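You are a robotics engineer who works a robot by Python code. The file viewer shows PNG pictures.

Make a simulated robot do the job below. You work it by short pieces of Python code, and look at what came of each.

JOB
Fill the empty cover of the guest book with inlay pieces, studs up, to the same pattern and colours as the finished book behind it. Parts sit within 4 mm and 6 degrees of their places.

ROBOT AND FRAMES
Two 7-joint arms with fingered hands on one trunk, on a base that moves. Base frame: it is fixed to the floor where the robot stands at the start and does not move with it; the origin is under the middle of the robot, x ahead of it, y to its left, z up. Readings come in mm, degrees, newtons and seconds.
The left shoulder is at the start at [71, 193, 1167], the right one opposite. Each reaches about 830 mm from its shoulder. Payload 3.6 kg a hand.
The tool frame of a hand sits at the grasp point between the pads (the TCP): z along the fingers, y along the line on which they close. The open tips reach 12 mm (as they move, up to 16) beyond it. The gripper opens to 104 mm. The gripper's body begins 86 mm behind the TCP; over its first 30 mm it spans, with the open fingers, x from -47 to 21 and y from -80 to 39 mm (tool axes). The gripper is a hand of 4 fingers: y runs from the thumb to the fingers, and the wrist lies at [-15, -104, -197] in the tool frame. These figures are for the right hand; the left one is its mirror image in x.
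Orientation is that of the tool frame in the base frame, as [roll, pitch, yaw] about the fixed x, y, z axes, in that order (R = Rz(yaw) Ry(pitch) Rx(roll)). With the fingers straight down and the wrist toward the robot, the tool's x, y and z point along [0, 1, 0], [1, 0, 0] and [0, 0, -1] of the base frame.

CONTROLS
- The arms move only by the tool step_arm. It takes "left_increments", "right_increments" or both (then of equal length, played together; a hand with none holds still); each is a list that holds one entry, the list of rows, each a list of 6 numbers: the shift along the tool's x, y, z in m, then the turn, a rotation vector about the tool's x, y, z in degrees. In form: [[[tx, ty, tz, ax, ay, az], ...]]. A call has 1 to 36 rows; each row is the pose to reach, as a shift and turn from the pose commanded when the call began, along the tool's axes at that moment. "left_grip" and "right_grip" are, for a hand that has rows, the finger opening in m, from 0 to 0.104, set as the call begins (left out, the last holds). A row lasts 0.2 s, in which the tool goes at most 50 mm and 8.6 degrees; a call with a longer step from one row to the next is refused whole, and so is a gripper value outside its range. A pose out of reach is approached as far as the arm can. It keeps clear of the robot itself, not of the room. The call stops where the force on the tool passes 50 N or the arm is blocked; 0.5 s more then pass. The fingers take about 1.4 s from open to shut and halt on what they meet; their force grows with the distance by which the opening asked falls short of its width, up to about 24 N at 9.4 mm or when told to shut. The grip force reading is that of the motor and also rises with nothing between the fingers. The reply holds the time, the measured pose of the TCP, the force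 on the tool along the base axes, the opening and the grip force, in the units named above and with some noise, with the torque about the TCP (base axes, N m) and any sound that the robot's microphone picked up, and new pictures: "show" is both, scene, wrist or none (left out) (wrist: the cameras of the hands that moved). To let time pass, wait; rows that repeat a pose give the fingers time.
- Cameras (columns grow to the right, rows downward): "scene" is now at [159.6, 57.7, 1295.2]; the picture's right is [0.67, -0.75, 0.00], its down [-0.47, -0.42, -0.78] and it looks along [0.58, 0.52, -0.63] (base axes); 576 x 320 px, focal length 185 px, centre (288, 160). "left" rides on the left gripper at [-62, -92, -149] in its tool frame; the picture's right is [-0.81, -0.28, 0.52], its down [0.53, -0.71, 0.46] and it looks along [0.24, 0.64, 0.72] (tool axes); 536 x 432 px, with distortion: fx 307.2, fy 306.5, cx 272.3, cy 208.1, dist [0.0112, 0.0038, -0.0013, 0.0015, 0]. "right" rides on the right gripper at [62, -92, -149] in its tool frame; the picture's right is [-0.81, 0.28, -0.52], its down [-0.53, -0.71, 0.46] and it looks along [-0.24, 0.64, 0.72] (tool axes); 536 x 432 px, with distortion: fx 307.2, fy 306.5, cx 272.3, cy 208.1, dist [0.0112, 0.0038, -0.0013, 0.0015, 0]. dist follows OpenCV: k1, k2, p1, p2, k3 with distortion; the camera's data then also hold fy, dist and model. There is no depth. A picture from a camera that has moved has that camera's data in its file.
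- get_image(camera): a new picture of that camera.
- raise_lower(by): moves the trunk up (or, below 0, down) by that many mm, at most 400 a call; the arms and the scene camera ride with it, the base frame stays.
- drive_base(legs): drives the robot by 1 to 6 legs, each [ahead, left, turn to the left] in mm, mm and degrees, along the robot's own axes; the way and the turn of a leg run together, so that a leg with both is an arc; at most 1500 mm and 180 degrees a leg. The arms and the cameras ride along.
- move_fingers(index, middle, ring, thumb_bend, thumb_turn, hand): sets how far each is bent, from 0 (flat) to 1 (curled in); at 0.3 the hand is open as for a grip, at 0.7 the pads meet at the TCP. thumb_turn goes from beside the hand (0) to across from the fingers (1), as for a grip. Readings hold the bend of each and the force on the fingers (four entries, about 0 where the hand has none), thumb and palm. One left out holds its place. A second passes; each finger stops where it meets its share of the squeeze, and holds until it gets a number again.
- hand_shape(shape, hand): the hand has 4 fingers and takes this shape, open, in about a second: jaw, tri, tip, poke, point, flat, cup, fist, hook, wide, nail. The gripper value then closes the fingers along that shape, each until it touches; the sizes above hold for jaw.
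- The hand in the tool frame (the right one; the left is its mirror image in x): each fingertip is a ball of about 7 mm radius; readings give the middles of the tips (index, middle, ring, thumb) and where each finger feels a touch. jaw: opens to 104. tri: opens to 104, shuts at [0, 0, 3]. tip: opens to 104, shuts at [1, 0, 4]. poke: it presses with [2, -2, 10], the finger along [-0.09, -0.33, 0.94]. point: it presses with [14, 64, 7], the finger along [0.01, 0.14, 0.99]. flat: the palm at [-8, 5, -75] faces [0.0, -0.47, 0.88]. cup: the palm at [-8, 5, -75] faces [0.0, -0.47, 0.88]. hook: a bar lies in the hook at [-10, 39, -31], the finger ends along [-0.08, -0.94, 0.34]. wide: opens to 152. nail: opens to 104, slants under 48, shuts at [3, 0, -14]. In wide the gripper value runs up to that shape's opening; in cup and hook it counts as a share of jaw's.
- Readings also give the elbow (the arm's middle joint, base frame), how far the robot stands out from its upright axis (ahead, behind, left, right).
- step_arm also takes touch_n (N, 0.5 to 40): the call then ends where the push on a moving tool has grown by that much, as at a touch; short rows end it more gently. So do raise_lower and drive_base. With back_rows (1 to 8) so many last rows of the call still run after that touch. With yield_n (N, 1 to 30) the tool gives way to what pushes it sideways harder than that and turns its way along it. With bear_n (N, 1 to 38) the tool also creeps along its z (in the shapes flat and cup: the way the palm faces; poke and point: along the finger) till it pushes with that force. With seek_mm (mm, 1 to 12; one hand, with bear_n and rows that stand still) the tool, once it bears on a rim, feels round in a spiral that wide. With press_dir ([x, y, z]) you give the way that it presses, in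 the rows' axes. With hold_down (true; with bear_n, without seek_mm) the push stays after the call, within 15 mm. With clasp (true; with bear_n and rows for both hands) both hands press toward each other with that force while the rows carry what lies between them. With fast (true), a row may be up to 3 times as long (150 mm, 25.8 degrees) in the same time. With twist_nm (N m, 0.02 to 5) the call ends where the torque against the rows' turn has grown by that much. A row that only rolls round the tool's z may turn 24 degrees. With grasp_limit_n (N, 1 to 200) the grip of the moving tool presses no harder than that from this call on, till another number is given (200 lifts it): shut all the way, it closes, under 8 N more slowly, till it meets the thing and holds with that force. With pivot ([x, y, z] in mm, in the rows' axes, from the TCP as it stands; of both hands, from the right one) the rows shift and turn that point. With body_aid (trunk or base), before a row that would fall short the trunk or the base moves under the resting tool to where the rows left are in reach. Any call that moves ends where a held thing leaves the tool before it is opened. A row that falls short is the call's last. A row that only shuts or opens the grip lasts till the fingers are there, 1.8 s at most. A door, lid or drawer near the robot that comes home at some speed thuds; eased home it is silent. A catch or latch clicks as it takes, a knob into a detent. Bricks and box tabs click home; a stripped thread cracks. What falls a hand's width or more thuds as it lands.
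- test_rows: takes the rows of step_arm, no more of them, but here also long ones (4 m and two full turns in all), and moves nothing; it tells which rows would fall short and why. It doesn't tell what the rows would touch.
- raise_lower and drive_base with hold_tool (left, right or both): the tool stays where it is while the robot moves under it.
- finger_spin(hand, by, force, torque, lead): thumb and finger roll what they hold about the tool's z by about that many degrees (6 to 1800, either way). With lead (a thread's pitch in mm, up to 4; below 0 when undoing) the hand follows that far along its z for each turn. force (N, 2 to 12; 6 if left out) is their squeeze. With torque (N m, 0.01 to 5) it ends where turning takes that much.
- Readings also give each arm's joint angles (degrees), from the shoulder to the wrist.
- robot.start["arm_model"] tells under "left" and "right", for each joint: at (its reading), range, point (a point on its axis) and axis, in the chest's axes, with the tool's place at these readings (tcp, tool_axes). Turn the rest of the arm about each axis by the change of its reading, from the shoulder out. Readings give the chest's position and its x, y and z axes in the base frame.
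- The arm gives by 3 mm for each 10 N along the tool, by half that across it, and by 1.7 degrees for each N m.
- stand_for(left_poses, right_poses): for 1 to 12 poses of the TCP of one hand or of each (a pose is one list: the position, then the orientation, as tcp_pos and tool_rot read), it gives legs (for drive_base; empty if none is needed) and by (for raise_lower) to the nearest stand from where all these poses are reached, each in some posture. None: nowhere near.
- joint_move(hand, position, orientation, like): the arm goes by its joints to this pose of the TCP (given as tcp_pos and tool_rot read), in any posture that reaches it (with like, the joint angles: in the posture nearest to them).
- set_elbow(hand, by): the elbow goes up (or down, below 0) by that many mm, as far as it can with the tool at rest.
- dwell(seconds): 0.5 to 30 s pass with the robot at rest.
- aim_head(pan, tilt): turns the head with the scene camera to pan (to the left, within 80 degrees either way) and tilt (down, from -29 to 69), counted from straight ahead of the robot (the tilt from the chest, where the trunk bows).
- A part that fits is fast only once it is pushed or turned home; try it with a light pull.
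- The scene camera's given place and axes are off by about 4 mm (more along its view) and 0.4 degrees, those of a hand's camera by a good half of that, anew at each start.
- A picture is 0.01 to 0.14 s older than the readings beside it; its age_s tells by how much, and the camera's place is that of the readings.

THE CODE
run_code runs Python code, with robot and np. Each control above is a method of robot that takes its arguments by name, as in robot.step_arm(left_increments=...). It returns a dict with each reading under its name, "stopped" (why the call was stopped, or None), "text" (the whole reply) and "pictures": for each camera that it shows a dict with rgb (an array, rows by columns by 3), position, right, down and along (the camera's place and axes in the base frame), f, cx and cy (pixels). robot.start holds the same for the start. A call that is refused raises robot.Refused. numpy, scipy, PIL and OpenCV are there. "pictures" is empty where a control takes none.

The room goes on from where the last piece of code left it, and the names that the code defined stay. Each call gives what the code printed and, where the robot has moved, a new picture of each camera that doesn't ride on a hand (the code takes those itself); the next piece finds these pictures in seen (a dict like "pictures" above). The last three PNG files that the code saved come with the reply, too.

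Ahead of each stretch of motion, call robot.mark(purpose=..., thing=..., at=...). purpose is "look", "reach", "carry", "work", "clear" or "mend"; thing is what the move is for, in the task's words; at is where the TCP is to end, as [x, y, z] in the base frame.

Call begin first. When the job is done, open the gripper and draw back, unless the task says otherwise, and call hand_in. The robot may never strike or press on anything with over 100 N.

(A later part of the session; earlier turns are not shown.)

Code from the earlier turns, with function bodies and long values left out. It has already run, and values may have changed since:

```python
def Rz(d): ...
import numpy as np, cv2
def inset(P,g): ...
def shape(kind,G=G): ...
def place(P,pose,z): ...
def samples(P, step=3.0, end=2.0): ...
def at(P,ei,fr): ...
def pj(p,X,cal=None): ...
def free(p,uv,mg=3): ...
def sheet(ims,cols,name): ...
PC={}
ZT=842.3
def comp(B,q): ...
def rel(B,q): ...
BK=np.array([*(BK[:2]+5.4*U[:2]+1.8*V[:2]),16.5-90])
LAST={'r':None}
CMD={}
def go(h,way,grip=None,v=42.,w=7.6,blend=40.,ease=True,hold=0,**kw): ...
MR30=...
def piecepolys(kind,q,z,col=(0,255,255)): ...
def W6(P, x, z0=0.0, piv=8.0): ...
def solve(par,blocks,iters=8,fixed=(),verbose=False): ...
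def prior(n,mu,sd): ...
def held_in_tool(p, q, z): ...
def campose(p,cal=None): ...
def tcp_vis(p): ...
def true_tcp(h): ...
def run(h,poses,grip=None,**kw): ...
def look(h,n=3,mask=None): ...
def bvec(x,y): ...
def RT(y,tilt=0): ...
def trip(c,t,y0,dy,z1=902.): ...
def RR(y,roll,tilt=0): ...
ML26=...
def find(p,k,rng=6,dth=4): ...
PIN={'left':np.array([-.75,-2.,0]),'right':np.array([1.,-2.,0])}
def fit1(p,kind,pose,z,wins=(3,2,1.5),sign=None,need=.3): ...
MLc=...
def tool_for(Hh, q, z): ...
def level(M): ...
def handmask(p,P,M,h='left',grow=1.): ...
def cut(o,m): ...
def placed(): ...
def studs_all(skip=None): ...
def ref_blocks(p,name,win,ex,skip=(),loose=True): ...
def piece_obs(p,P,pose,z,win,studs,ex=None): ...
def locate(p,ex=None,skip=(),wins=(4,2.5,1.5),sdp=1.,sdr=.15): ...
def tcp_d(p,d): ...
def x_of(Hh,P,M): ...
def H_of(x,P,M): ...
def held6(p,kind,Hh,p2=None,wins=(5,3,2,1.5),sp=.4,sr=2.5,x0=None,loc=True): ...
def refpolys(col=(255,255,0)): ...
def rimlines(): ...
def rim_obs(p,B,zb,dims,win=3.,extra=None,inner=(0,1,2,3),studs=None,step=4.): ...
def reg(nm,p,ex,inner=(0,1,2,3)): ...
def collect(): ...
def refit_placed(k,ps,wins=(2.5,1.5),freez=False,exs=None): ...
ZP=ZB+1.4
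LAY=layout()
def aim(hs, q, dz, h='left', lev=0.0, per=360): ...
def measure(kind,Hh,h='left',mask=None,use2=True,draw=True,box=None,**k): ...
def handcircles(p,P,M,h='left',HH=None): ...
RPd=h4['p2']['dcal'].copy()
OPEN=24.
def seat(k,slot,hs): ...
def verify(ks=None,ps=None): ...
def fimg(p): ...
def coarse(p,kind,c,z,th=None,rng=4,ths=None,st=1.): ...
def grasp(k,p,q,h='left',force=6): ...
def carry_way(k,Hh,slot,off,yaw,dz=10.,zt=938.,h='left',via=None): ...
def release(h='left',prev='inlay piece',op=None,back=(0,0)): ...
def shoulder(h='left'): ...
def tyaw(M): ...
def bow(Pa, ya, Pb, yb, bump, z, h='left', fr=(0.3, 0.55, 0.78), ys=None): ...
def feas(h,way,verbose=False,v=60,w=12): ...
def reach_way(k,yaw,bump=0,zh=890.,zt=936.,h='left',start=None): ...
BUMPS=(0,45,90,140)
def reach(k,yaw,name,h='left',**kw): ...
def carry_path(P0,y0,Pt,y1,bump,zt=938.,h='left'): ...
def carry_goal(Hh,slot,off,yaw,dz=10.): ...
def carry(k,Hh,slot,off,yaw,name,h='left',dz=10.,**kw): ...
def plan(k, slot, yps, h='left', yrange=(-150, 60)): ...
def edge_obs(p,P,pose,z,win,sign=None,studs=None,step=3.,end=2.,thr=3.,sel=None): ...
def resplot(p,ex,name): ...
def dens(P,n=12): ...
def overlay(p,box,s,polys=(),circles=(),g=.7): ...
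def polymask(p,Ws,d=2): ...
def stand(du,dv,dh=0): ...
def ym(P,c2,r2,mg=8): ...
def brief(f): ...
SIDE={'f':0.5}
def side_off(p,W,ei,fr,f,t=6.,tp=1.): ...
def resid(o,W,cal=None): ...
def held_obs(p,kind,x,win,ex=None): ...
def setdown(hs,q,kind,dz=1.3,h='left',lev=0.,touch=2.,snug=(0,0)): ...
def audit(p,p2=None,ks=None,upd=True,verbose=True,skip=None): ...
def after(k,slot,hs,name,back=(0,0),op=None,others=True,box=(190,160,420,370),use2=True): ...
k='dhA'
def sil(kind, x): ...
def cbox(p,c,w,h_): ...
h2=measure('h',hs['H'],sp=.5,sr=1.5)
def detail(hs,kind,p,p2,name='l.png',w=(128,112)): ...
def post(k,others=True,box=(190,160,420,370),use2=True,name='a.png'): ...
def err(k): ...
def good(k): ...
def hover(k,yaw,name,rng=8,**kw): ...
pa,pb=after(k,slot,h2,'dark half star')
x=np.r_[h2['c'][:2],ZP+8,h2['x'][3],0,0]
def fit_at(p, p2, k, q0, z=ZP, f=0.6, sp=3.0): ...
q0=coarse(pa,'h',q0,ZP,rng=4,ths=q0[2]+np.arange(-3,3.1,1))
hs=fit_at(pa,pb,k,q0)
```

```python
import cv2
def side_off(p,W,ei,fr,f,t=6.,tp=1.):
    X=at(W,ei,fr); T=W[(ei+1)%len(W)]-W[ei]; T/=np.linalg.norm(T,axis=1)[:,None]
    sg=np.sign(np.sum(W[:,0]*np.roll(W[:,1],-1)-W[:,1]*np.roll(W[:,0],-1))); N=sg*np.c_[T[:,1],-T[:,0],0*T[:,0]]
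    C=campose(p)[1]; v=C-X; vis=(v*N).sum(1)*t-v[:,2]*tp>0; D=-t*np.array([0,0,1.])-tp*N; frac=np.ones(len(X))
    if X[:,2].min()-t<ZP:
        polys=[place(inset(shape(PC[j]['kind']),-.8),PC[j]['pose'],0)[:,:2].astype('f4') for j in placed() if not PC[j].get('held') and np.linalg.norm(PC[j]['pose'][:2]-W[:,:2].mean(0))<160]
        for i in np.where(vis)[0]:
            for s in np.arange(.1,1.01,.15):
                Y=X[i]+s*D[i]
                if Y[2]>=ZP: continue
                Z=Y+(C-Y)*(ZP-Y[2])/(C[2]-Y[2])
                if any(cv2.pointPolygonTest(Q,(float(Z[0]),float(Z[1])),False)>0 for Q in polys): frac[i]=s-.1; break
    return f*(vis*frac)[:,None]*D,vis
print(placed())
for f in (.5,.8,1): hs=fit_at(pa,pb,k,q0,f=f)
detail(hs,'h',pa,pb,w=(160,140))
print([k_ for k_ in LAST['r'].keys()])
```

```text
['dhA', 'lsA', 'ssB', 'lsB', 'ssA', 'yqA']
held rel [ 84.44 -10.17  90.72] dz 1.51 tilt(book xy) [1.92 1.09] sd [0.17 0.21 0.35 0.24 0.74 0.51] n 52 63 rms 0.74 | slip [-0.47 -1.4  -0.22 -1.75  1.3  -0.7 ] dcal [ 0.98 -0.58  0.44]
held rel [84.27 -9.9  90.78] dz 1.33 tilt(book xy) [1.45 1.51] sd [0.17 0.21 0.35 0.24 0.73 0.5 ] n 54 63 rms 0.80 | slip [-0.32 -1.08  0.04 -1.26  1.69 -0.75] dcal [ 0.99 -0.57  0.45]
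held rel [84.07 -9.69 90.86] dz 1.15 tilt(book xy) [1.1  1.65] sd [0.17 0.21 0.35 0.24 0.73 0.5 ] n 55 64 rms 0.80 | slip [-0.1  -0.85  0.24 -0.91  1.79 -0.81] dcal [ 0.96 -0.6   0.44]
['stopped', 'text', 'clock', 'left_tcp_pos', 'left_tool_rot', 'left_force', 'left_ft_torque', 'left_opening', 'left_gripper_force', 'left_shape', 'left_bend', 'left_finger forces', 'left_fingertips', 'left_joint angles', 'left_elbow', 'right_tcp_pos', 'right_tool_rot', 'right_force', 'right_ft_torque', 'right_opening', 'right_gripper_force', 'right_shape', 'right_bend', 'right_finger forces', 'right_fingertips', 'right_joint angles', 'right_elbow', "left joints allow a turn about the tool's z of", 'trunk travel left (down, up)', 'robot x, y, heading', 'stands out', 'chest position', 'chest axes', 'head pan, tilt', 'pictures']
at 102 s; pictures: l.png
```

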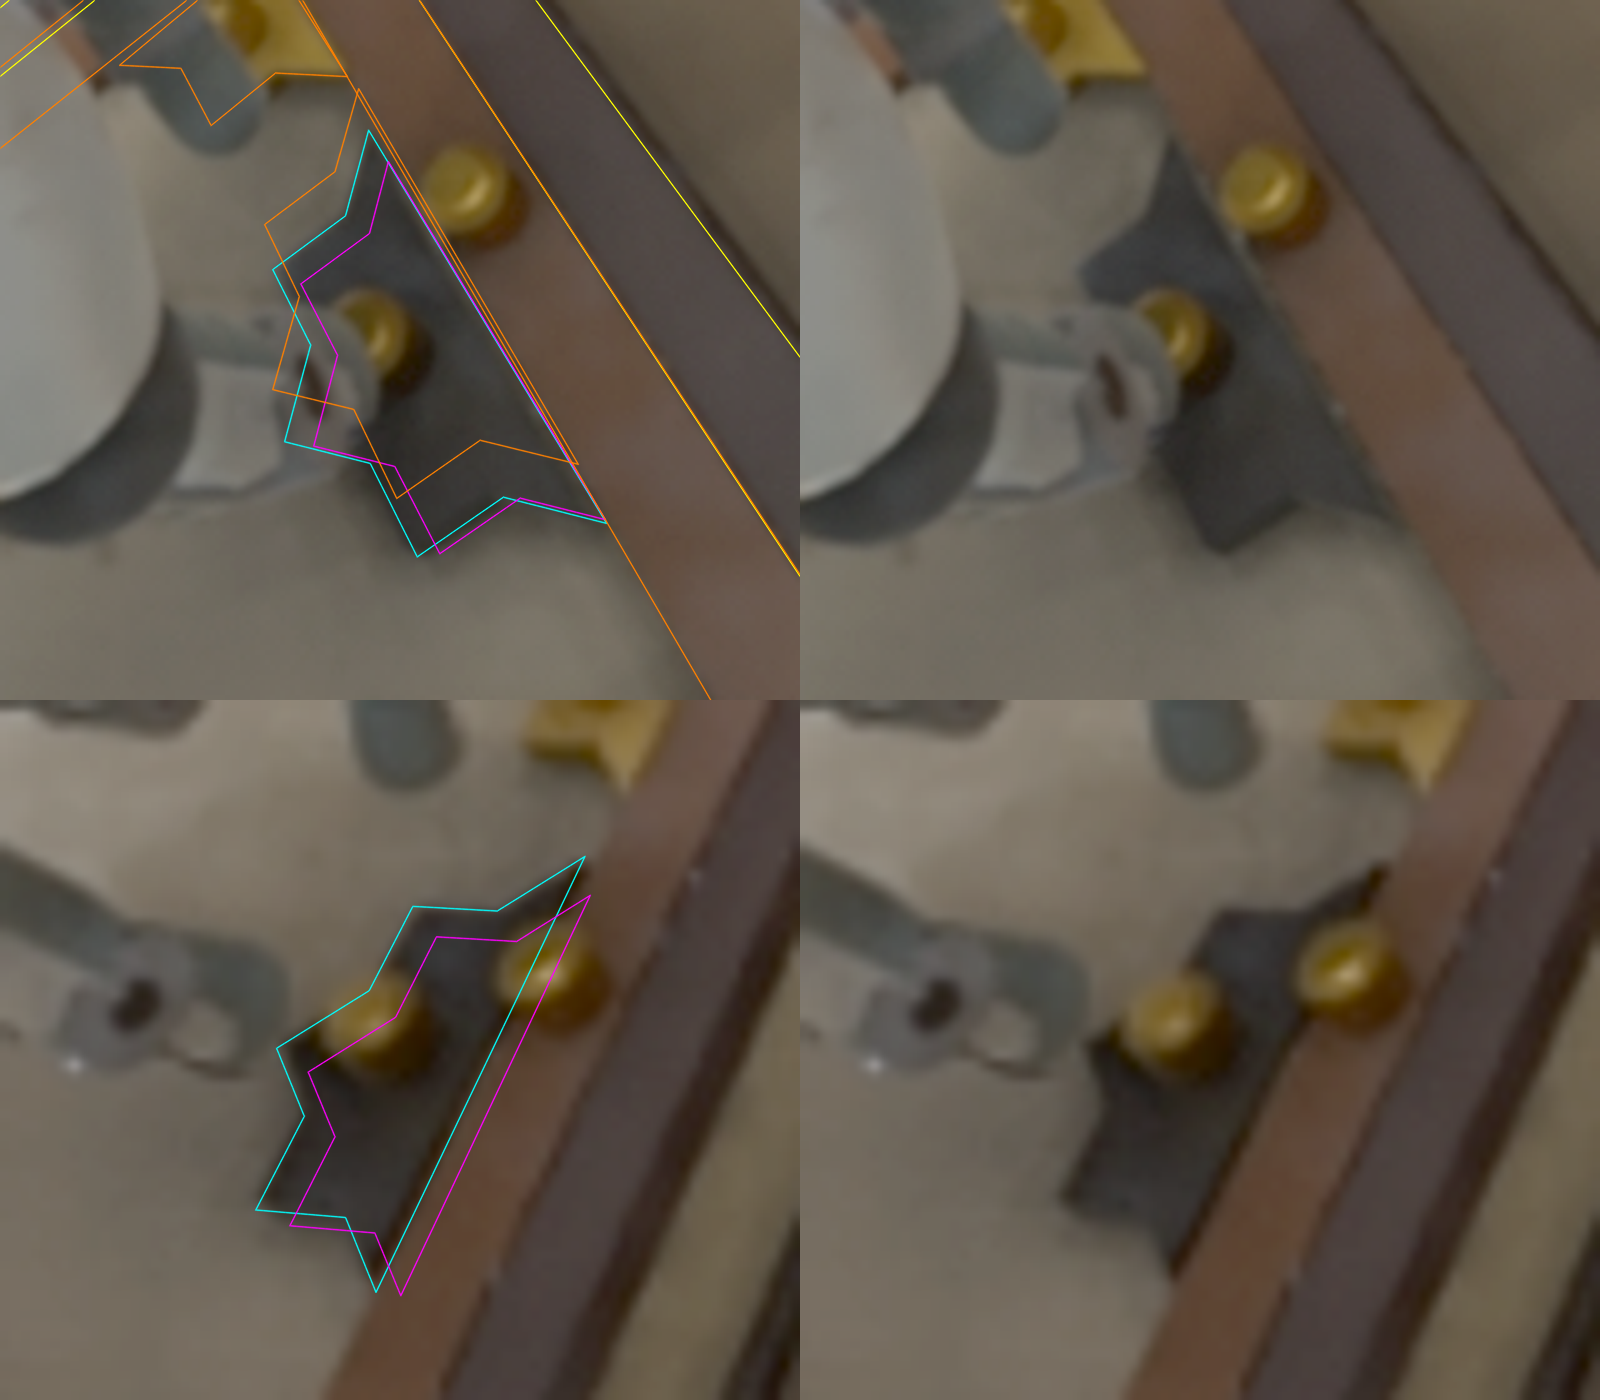

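```python
HZ=13.4; ZG=ZT+HZ+.2
hs=fit_at(pa,pb,k,q0,f=.7); PC[k]['pose']=np.r_[hs['c'][:2],hs['x'][3]]
P0,M0=CMD['left']; Pm=hs['P']; M=M0
Pd=np.r_[hs['c'][:2],ZP+HZ]-M@np.array([-.5,-.7,0]); P=P0+(Pd-Pm); print(P0,P)
robot.mark(purpose='mend',thing='dark half star',at=Pd.tolist())
go('left',[(P+[0,0,15],M),(P,M)],v=12,blend=4)
print(LAST['r']['left_finger forces'])
p1=look('left',3,ML26); locate(p1,skip=[k]); g1=fit_at(p1,None,k,PC[k]['pose'],f=.7,sp=.5); print(g1['H'][0])
assert abs(g1['H'][0][0]+.5)<1.8 and abs(g1['H'][0][1]+.7)<3
run('left',[CMD['left']],grip=0,grasp_limit_n=6); print(LAST['r'].get('left_touch'))
PC[k].pop('slot'); PC[k]['held']=True
SIDE['f']=.7; h1=measure('h',(np.array([-.6,-.7,HZ]),g1['H'][1]),sp=.7,sr=1.,draw=False); print(h1['H'][0]); detail(h1,'h',h1['p'],h1['p2'])
```

```text
held rel [ 84.4  -10.01  90.72] dz 1.43 tilt(book xy) [1.67 1.24] sd [0.17 0.21 0.35 0.24 0.74 0.51] n 52 63 rms 0.75 | slip [-0.42 -1.2  -0.07 -1.51  1.44 -0.7 ] dcal [ 0.96 -0.6   0.44]
[612.9  101.66 923.74] [603.81  98.2  904.13]
left t 103.1  pos [603.16  98.47 903.61] yaw 10.1 err [-0.64  0.27 -0.52] [ 0.05 -0.02  0.1 ] rd [ 0.74 -0.37  0.29] F [0.8, 0.1, -0.5] open 23.8 grip 0.0
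   q [88.6, 0.9, -99.4, 109.4, 29.6, -103.4, 108.4] elbow [530.4, 379.3, 1115.3] ff [0.0, 0.1] tips [[0.5, 19.4, 4.5], [0.3, -19.5, 2.9]]
   >> left joints allow a turn about the tool's z of: [90.0, -70.0]
[0.0, 0.1, 0.1, 0.0, 0.1, 0.0]
held rel [ 83.57 -10.15  91.94] dz 1.36 tilt(book xy) [1.25 0.2 ] sd [0.27 0.23 0.53 0.27 0.84 0.85] n 41 None rms 0.86 | slip [ 0.76 -0.42 -0.01 -1.19  0.39 -1.22] dcal [ 0.19 -0.92  0.52]
[ 0.07 -1.36 13.1 ]
left t 104.4  pos [603.19  98.57 903.91] yaw 10.1 err [-0.45  0.31 -0.09] [ 0.04 -0.01  0.08] rd [ 0.71 -0.37  0.29] F [0.1, 0.6, 0.2] open 8.6 grip 6.1
   q [88.7, 0.9, -99.4, 109.4, 29.6, -103.4, 108.4] elbow [530.4, 379.3, 1115.3] ff [4.0, 4.2] tips [[-1.0, 9.7, 3.9], [0.5, -13.2, 3.4]]
   >> left joints allow a turn about the tool's z of: [90.0, -70.0]
[[0.8, 3.9, 5.4], None, None, [1.7, -7.8, 5.3]]
held rel [83.77 -9.67 93.59] dz 0.42 tilt(book xy) [-0.87  0.74] sd [0.22 0.24 0.38 0.33 0.91 0.74] n 28 40 rms 0.87 | slip [ 0.42  0.09  0.76  2.22  0.34 -1.61] dcal [ 0.36 -0.73  0.61]
[-0.13 -0.92 14.15]
at 104 s; pictures: scene, l.png
```

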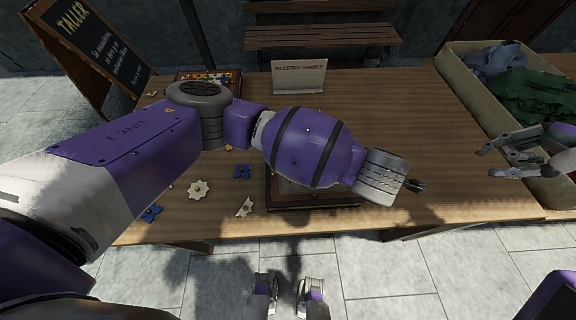

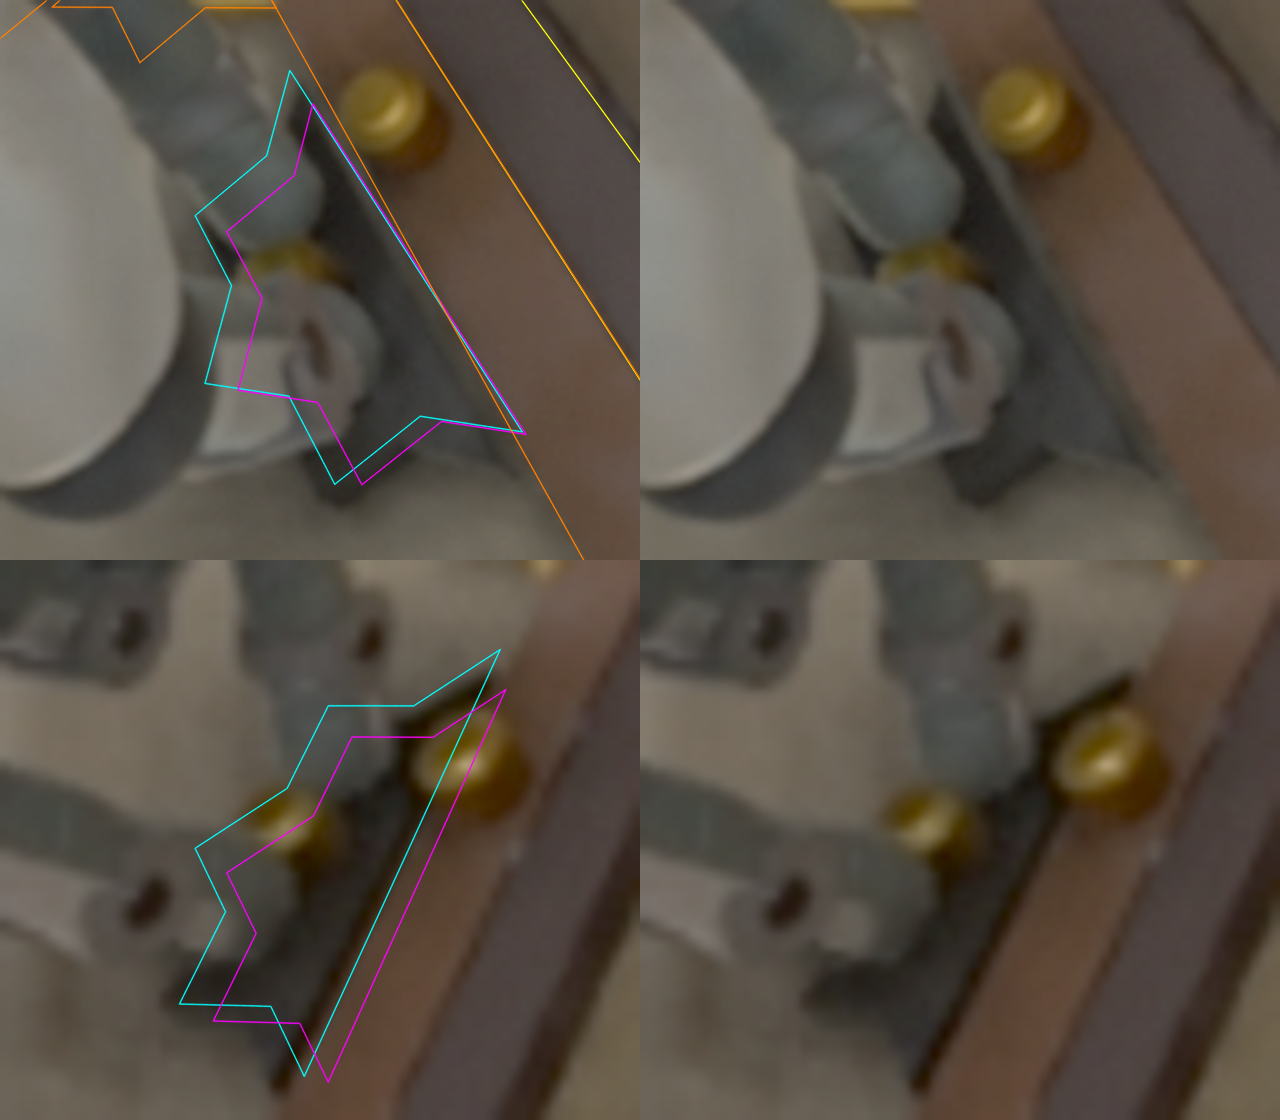

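```python
p,p2=h1['p'],h1['p2']
qc=coarse(p,'h',comp(BK,np.array([83,-11,90.])),ZP,rng=3,st=.5,ths=BK[2]+90+np.arange(-3,3.1,1)); print(rel(BK,qc))
P,M=tcp_d(p,p['dcal']); H=(M.T@(np.r_[qc[:2],ZP]-P),M.T@Rz(qc[2])); print(H[0])
hs=held6(p,'h',H,p2,sp=.7,sr=.7,wins=(2,1.5,1.5)); hs['cmd']=h1['cmd']; print(hs['H'][0]); detail(hs,'h',p,p2)
```

```text
[85.01 -9.52 90.  ]
[-1.34 -0.59 13.17]
held rel [ 85.4  -10.32  89.53] dz 1.53 tilt(book xy) [-0.01  0.09] sd [0.23 0.2  0.37 0.28 0.68 0.54] n 36 40 rms 0.38 | slip [-0.45 -0.69  0.03 -0.03  0.05  0.49] dcal [ 0.32 -0.94  0.46]
[-1.78 -1.28 13.2 ]
at 104 s; pictures: l.png
```

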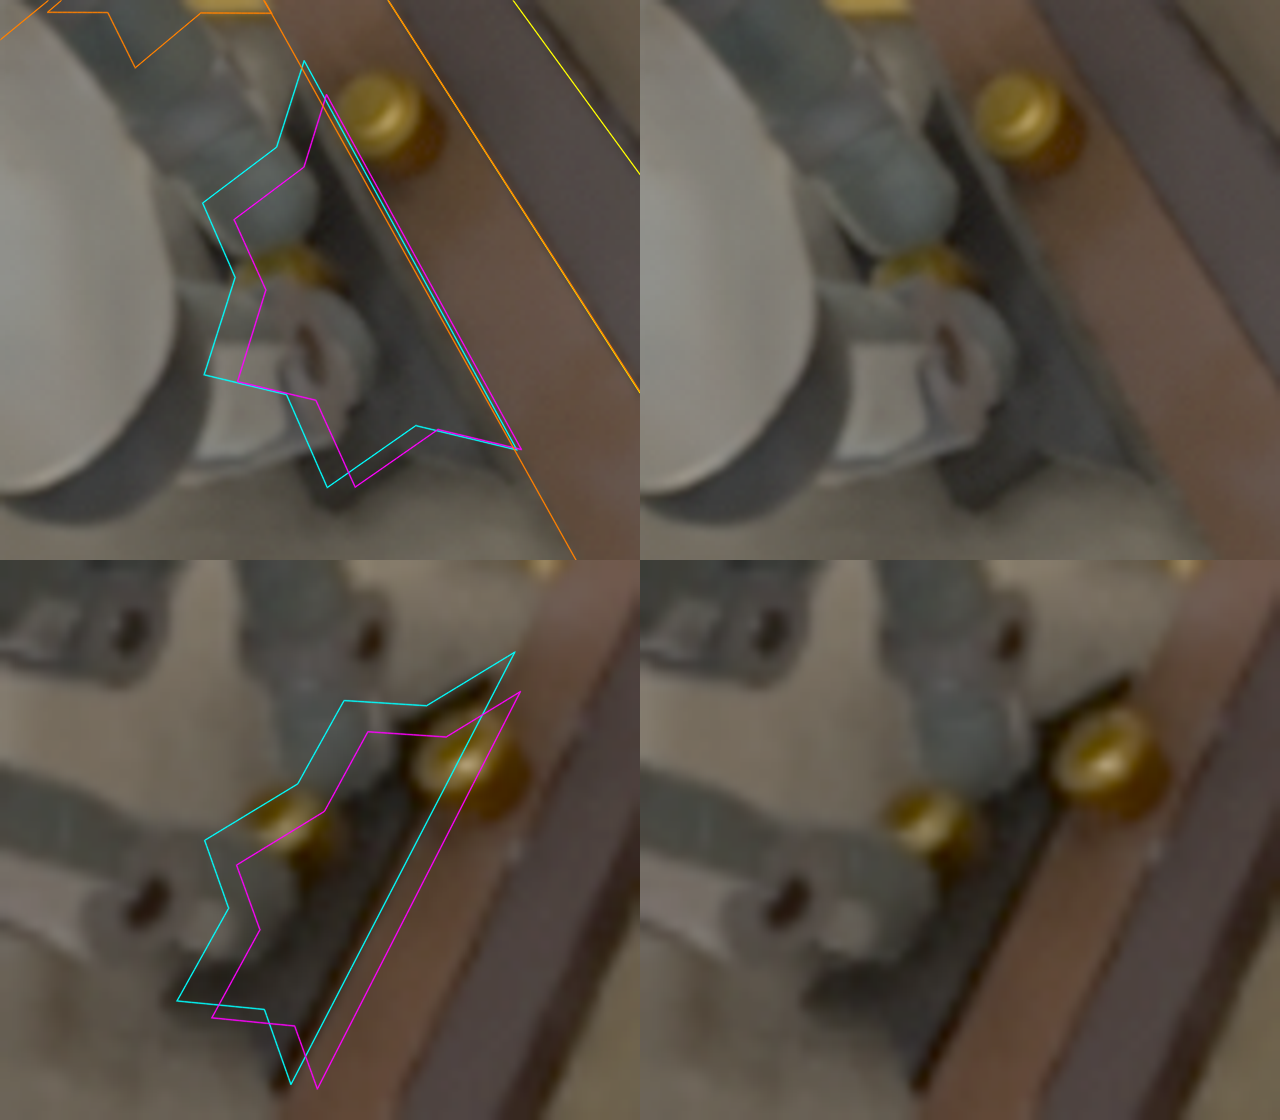

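```python
for x0 in (1.2,2.2):
    hs=held6(p,'h',(np.array([x0,-2.3,13.2]),H[1]),p2,sp=.7,sr=.7,wins=(2,1.5,1.5)); hs['cmd']=h1['cmd']; print(hs['H'][0])
detail(hs,'h',p,p2)
```

```text
held rel [ 81.63 -10.35  90.25] dz -0.86 tilt(book xy) [0.38 1.12] sd [0.22 0.21 0.38 0.28 0.66 0.57] n 37 46 rms 0.56 | slip [ 0.47  0.26  1.8  -0.11  1.14 -0.22] dcal [ 0.76 -0.24  0.92]
[ 1.82 -2.02 15.01]
held rel [ 81.57 -10.23  90.17] dz -0.95 tilt(book xy) [0.35 1.  ] sd [0.22 0.21 0.38 0.28 0.66 0.57] n 37 46 rms 0.49 | slip [-0.44  0.38  1.93 -0.11  1.01 -0.15] dcal [ 0.75 -0.28  0.9 ]
[ 1.91 -1.91 15.13]
at 104 s; pictures: l.png
```

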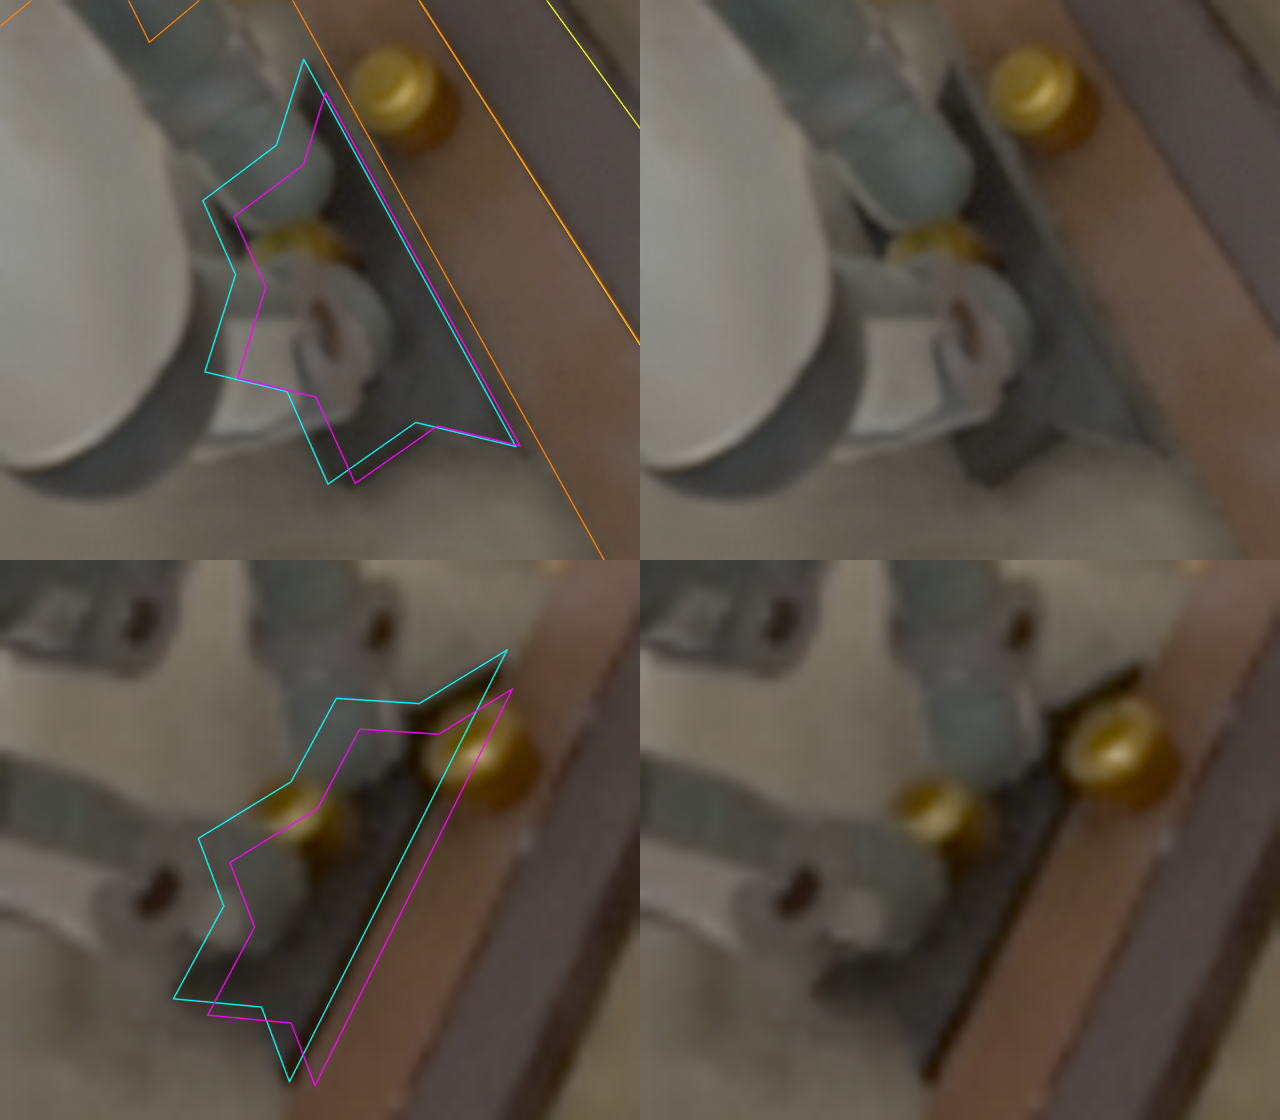

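```python
P0,M0=CMD['left']; robot.mark(purpose='mend',thing='dark half star',at=(P0+bvec(2.3,11.5)).tolist())
r=run('left',[(P0+bvec(x,y)+[0,0,z],M0) for x,y,z in ((.2,2.5,.3),(.6,6.5,.4),(1.2,10,.3),(1.9,11.4,0),(2.3,11.5,-.1))],touch_n=3); print(r['stopped'],r.get('left_touch'))
def fitz(p,kind,H,z,p2=None,sp=.7,wins=(2,1.5,1.5),sr=.5,loc=True):
    # held piece that rests on the floor: height known
    if loc: locate(p,polymask(p,[W6(shape(kind),x_of(H,*tcp_d(p,p.get('dcal',np.zeros(6)))))],4))
    P,M=tcp_d(p,p['dcal']); x0=x_of(H,P,M); x0[2]=z+8; x0[4:]=0; pr={'x':x0.copy()}
    for win in wins:
        o=held_obs(p,kind,pr['x'],win)
        sd=solve(pr,[(lambda x,o=o:resid(o,W6(shape(kind),x))/.5,['x'],True),prior('x',x0,[sp,sp,.05,3,sr,sr])])
    x=pr['x']; c=W6(np.zeros((1,2)),x)[0]; q=rel(BK,np.r_[c[:2],x[3]]); W=W6(shape(kind),x)
    print('resting rel',q,'sd',sd['x'][[0,1,3]],'n',len(o['ei']),'rms %.2f'%np.sqrt(np.mean(resid(o,W)**2)),'dcal',p['dcal'][:3])
    return dict(x=x,c=c,q=q,W=W,H=H_of(x,P,M),P=P,M=M,p=p,p2=p2,cmd=CMD['left'],o=o)
H2=(np.array([1.2,-2.6,13.2]),hs['H'][1])
p=look('left',4,MLc); p2=look('right',3,MR30); p2['dcal']=h1['p2']['dcal'].copy()
h2=fitz(p,'h',H2,ZP,p2); detail(h2,'h',p,p2)
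```

```text
left t 105.9  pos [615.3   99.84 905.13] yaw 10.1 err [0.09 0.38 1.25] [-0.07  0.03  0.02] rd [ 0.5  -0.04 -0.03] F [0.1, -0.1, 2.9] open 6.3 grip 5.4
   q [89.0, 1.4, -98.8, 107.9, 29.8, -101.8, 106.9] elbow [526.9, 378.9, 1120.8] ff [3.5, 4.5] tips [[-1.1, 8.1, 4.7], [0.5, -13.2, 3.4]]
   >> left joints allow a turn about the tool's z of: [90.0, -80.0]
None [[0.8, 4.2, 5.3], None, None, [0.6, -8.1, 5.4]]
resting rel [83.78 -1.8  91.71] sd [0.14 0.1  0.23] n 41 rms 0.61 dcal [ 0.57 -0.04  0.48]
at 106 s; pictures: scene, l.png
```

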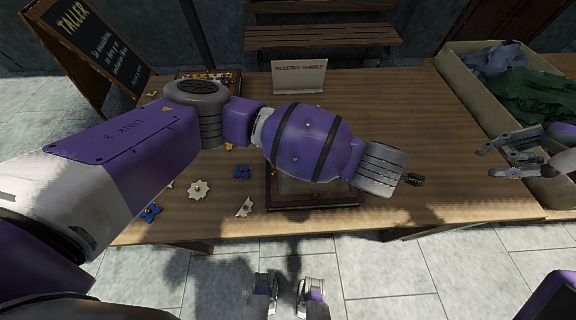

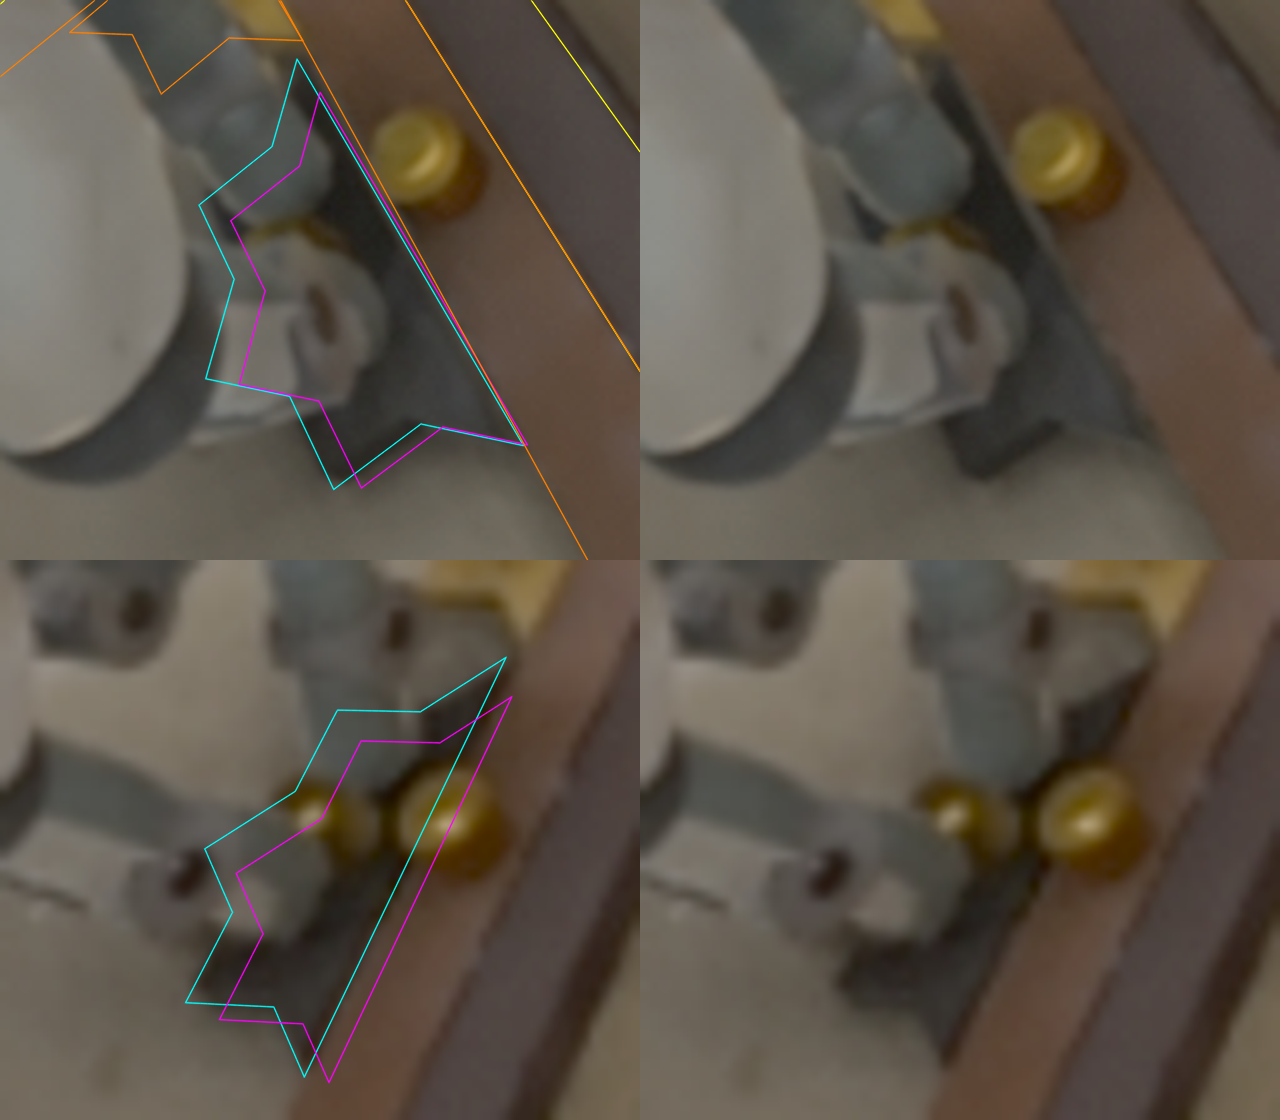

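```python
HZ=12.2; ZG=857.5
def release(h='left',prev='inlay piece',op=None,back=(0,0)):
    P0,M0=CMD[h]; P0=P0+bvec(*back); robot.mark(purpose='clear',thing=prev,at=(P0+[0,0,21]).tolist())
    run(h,[(P0+[0,0,z],M0) for z in (.6,2.,6.5,14,21)],grip=op or 17)
def reach(k,yaw,name,h='left',**kw):
    for b in BUMPS:
        way=reach_way(k,yaw,b,h=h,**kw)
        if feas(h,way+[(way[-1][0]*[1,1,0]+[0,0,ZG],way[-1][1])],b==BUMPS[-1]): break
    else: raise RuntimeError('path not in reach')
    print('bump',b); robot.mark(purpose='reach',thing=name,at=[*PC[k]['pose'][:2],ZG])
    go(h,way,grip=OPEN,v=42,blend=45)
h2['c'][:2]+=bvec(.3,.8)[:2]
seat(k,'hR',h2); release(prev='dark half star')
pa=look('left',4,ML26|MLc); pb=look('right',3,MR30); pb['dcal']=RPd.copy(); locate(pa,skip=[k])
hs=fit_at(pa,pb,k,PC[k]['pose'],f=.7); detail(hs,'h',pa,pb,w=(160,140))
```

```text
left t 108.1  pos [615.73  98.73 925.55] yaw 10.0 err [ 0.5  -0.83  0.35] [-0.   -0.02 -0.03] rd [-0.03 -0.43 -0.15] F [0.0, 0.4, 0.5] open 16.1 grip 0.0
   q [91.2, 1.3, -96.9, 109.5, 32.3, -103.6, 106.6] elbow [534.1, 382.1, 1130.6] ff [0.0, 0.0] tips [[0.1, 15.1, 4.7], [0.0, -16.8, 3.1]]
   >> left joints allow a turn about the tool's z of: [90.0, -70.0]
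held rel [84.73 -1.45 90.34] dz 2.19 tilt(book xy) [1.64 0.63] sd [0.19 0.22 0.37 0.27 0.79 0.55] n 46 62 rms 0.70 | slip [-0.8  -0.59 -0.9  -1.53  0.78  1.38] dcal [ 0.14 -0.2   0.45]
at 108 s; pictures: scene, l.png
```

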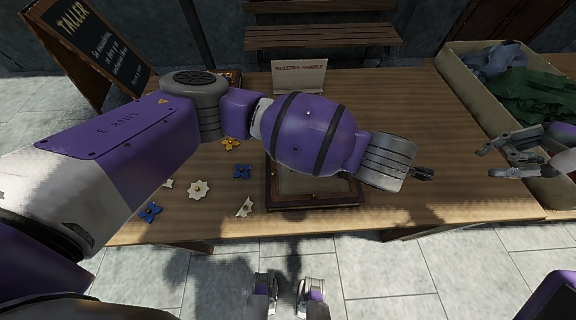

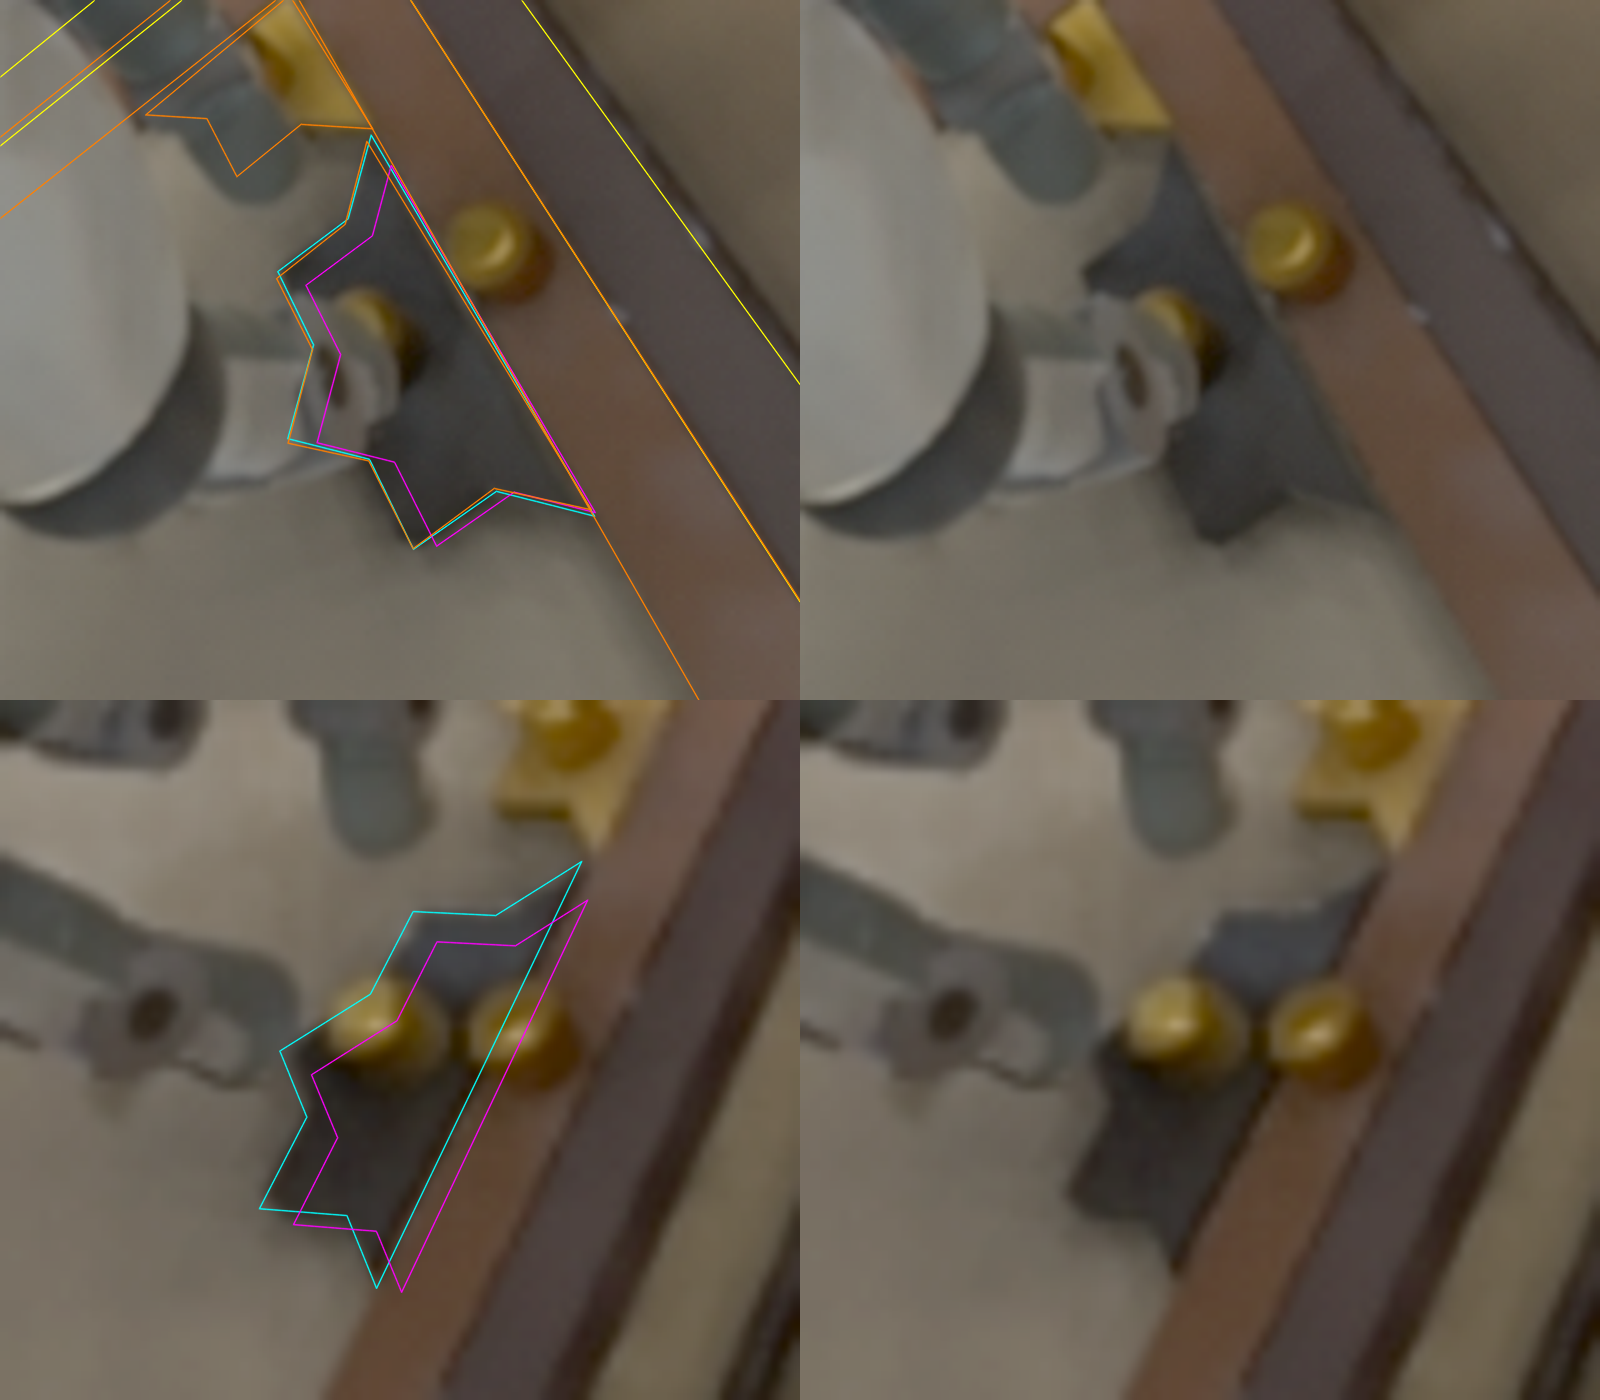

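```python
PC['dhA']['pose']=comp(BK,np.array([84.25,-.9,90.3]))
MLu=ML26|MLc
def audit(p,p2=None,ks=None,upd=True,verbose=True,skip=None):
    hm=None; ks=ks or placed()
    for pp in (p,p2):
        if pp is None: continue
        if pp is p2: hm=handmask(p2,*tcp_d(p,p['dcal'])); p2['dcal']=RPd.copy()
        locate(pp,hm,skip=list(ks if skip is None else skip)+[j for j in ('dhA','dhB') if j in placed()],wins=(3,2,1.5))
    for k in ks:
        d=PC[k]; W=place(shape(d['kind']),d['pose'],ZP)
        if free(p,pj(p,at(W,*samples(shape(d['kind']))))).mean()<.25: continue
        out=refit_placed(k,[p]+([p2] if p2 is not None else []),exs=[None,hm])
        dz=refit_placed(k,[p,p2],freez=True,exs=[None,hm])[1] if p2 is not None else 0
        if verbose: print('  ',d['slot'],'err',out[2],'sd',out[3],'dz %.1f'%dz,out[4],'moved',rel(BK,out[0])-rel(BK,d['pose']))
        if upd and out[3][:2].max()<.5 and not k.startswith('dh'): d['pose']=out[0]
def post(k,others=True,box=(190,160,420,370),use2=True,name='a.png'):
    p=look('left',4,MLu); p2=look('right',3,MR30) if use2 else None
    def near(j):
        A=place(shape(PC[j]['kind']),PC[j]['pose'],0); B=place(shape(PC[k]['kind']),PC[k]['pose'],0)
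        A=at(A,*samples(shape(PC[j]['kind']))); B=at(B,*samples(shape(PC[k]['kind'])))
        return (np.linalg.norm(A[:,None]-B[None],axis=2).min(1)<3.5).sum()>3
    locate(p,skip=[k]); q=PC[k]['pose']; qc=coarse(p,PC[k]['kind'],q,ZP,rng=10,ths=q[2]+np.array([-3,0,3.])); dq=rel(BK,qc)-rel(BK,q); print('coarse shift',dq)
    if np.abs(dq[:2]).max()>2.5: PC[k]['pose']=qc
    audit(p,p2,[k]+([j for j in placed() if j!=k and near(j)] if others else []))
    a=[overlay(p,box,3,refpolys()),overlay(p,box,3)]
    if p2 is not None: b2=cbox(p2,np.r_[PC[k]['pose'][:2],ZP],115,105); a.append(overlay(p2,b2,6))
    sheet(a,len(a),name); return p,p2
def grasp(k,p,q,h='left',force=6,zg=None):
    d=PC[k]; d['pose']=q.copy(); Pm,Mm=p['tcp']; P0,M0=CMD[h]
    M=level(M0); Pd=np.r_[q[:2],0]-M@PIN[h]; P=P0+(Pd-Pm); P[2]=(zg or ZG)+.5*(P0[2]-Pm[2])
    go(h,[(P+[0,0,14],M),(P,M)],v=15,blend=4); ff=np.array(LAST['r'][h+'_finger forces'])
    p1=look(h,3,ML26); q1=find(p1,k,rng=3,dth=2)
    off=held_in_tool(p1,q1,ZT)[0] if q1 is not None else None; print('stud in tool',off)
    if off is None or abs(off[0]-PIN[h][0])>2 or abs(off[1]-PIN[h][1])>3.5 or abs(off[2]-12.1)>2:
        overlay(p1,(200,180,440,360),6,piecepolys(d['kind'],q if q1 is None else q1,ZT)).save('l.png'); raise RuntimeError('stud not between the tips')
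    up=.9 if ff.max()>.45 else 0.
    run(h,[(CMD[h][0]+[0,0,up],CMD[h][1])]*(2 if up else 1),grip=0,grasp_limit_n=force); r=LAST['r']; tt=r.get(h+'_touch')
    p2=look(h,4,MLc); d['pose']=q1; q2=coarse(p2,d['kind'],q1,ZT,rng=3,st=.75,ths=q1[2]+np.linspace(-6,6,9)); q2,o,rms=fit1(p2,d['kind'],q2,ZT,need=.15)
    bx=(210,190,390,350)
    sheet([overlay(p1,bx,3,piecepolys(d['kind'],q1,ZT)),overlay(p2,bx,3,piecepolys(d['kind'],q1 if q2 is None else q2,ZT))],2,'s.png')
    if q2 is None or not 4<r[h+'_opening']<14 or tt is None or tt[0] is None or tt[3] is None: raise RuntimeError('grip doubtful')
    Hh=held_in_tool(p2,q2,ZT); d['held']=True; tips=np.array(r[h+'_fingertips']); hi=(tt[0][2]-tips[0,2]+tt[3][2]-tips[3,2])/2
    print('gripped: moved',q2-q1,'in tool',Hh[0],'rms %.2f'%rms,'touch',[tt[i] for i in (0,3)],'high %.1f'%hi)
    d['Hh']=Hh
    if 1.15<hi<2.8: raise RuntimeError('pinch may be on the top edge of the stud')
    return Hh
k='yhB'; p,q=hover(k,15,'yellow half star')
```

```text
bump 0
left t 111.5  pos [709.9  611.69 887.74] yaw 31.7 err [-1.06 -0.32 -2.26] [-0.12  0.3   0.05] rd [ 0.2   0.31 -0.14] F [0.6, 0.2, 0.8] open 22.6 grip 0.1
   q [93.0, 64.5, -93.9, 93.7, 43.1, -53.8, 73.0] elbow [355.0, 649.0, 1185.2] ff [0.0, 0.0] tips [[-0.2, 18.8, 4.0], [0.2, -19.4, 3.6]]
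   >> left joints allow a turn about the tool's z of: [30.0, -110.0]
yhB at [710.75 611.22 317.88] shift [ 0.54 -0.09  0.01] rms 0.26 35
at 112 s; pictures: scene, l.png
```

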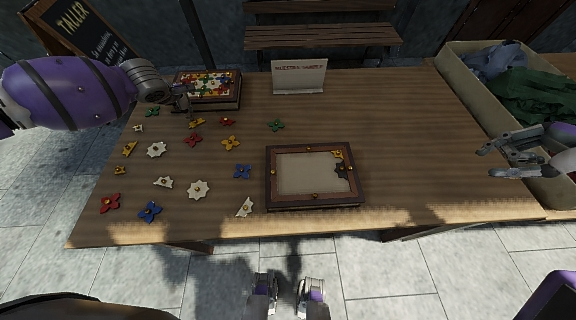

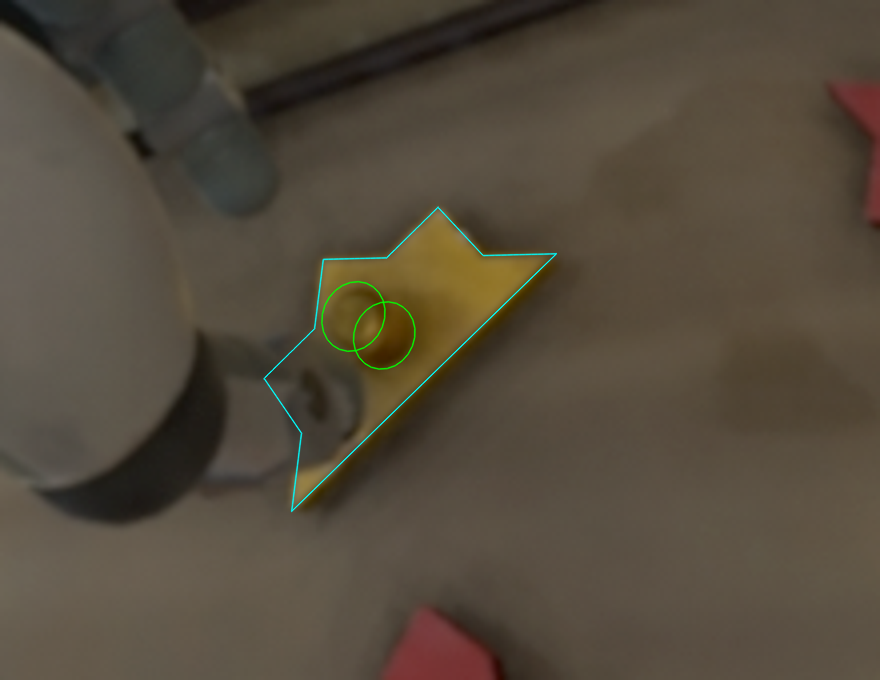

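```python
Hh=grasp(k,p,q)
def meas(kind,Hh,f=.75,sp=.6,sr=1.5,use2=True,**kw):
    SIDE['f']=f; h_=measure(kind,Hh,sp=sp,sr=sr,draw=False,use2=use2,**kw); print('   in tool',h_['H'][0]); detail(h_,kind,h_['p'],h_['p2']); return h_
slot='hNR'; carry(k,Hh,slot,(0,.3,0),-16,'yellow half star')
h1=meas('h',Hh)
```

```text
left t 112.7  pos [711.91 611.7  859.  ] yaw 31.9 err [-0.01 -0.35  1.05] [ 0.1  -0.17  0.14] rd [-0.21  0.5   0.2 ] F [0.0, 0.0, 0.1] open 22.6 grip 0.0
   q [89.3, 62.3, -94.1, 90.4, 39.4, -50.5, 75.9] elbow [361.7, 649.0, 1172.4] ff [0.0, 0.0] tips [[-0.2, 18.8, 4.0], [0.2, -19.4, 3.6]]
   >> left joints allow a turn about the tool's z of: [30.0, -110.0]
yhB at [711.31 611.79 318.15] shift [0.56 0.57 0.28] rms 0.20 26
stud in tool [ 0.4  -0.51 13.62]
left t 114.2  pos [711.85 612.01 859.27] yaw 31.9 err [-0.07  0.05  1.06] [ 0.08 -0.13  0.11] rd [-0.15  0.49  0.23] F [-0.3, 0.5, 1.0] open 7.5 grip 5.8
   q [89.3, 62.4, -94.1, 90.4, 39.4, -50.5, 75.8] elbow [361.7, 649.0, 1172.4] ff [6.4, 5.8] tips [[-1.3, 10.3, 4.3], [0.1, -13.8, 3.4]]
   >> left joints allow a turn about the tool's z of: [30.0, -110.0]
gripped: moved [-0.73 -0.07 -2.17] in tool [ 0.42 -1.28 13.89] rms 0.21 touch [[-1.1, 5.4, 4.7], [0.0, -6.7, 3.1]] high 0.1
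turn 15 -> -14 bump 0
left t 117.9  pos [550.31 136.25 912.31] yaw 3.0 err [ 0.65  1.21 -0.59] [-0.03  0.01  0.26] rd [0.49 0.15 0.09] F [-0.4, -0.2, -1.2] open 8.2 grip 6.5
   q [87.2, 9.6, -100.2, 126.4, 27.7, -106.2, 107.0] elbow [521.0, 424.9, 1108.3] ff [5.9, 5.8] tips [[-1.3, 10.3, 4.3], [-0.6, -12.4, 3.4]]
   >> left joints allow a turn about the tool's z of: [90.0, -60.0]
held rel [ 32.39 -50.76  -1.03] dz 11.19 tilt(book xy) [-4.84 -0.45] sd [0.19 0.22 0.34 0.48 0.73 0.76] n 31 30 rms 0.55 | slip [-0.05  1.36 -1.23  4.33 -1.76  1.16] dcal [ 0.89 -0.61 -0.83]
   in tool [ 0.13 -0.53 12.63]
at 118 s; pictures: scene, s.png, l.png
```

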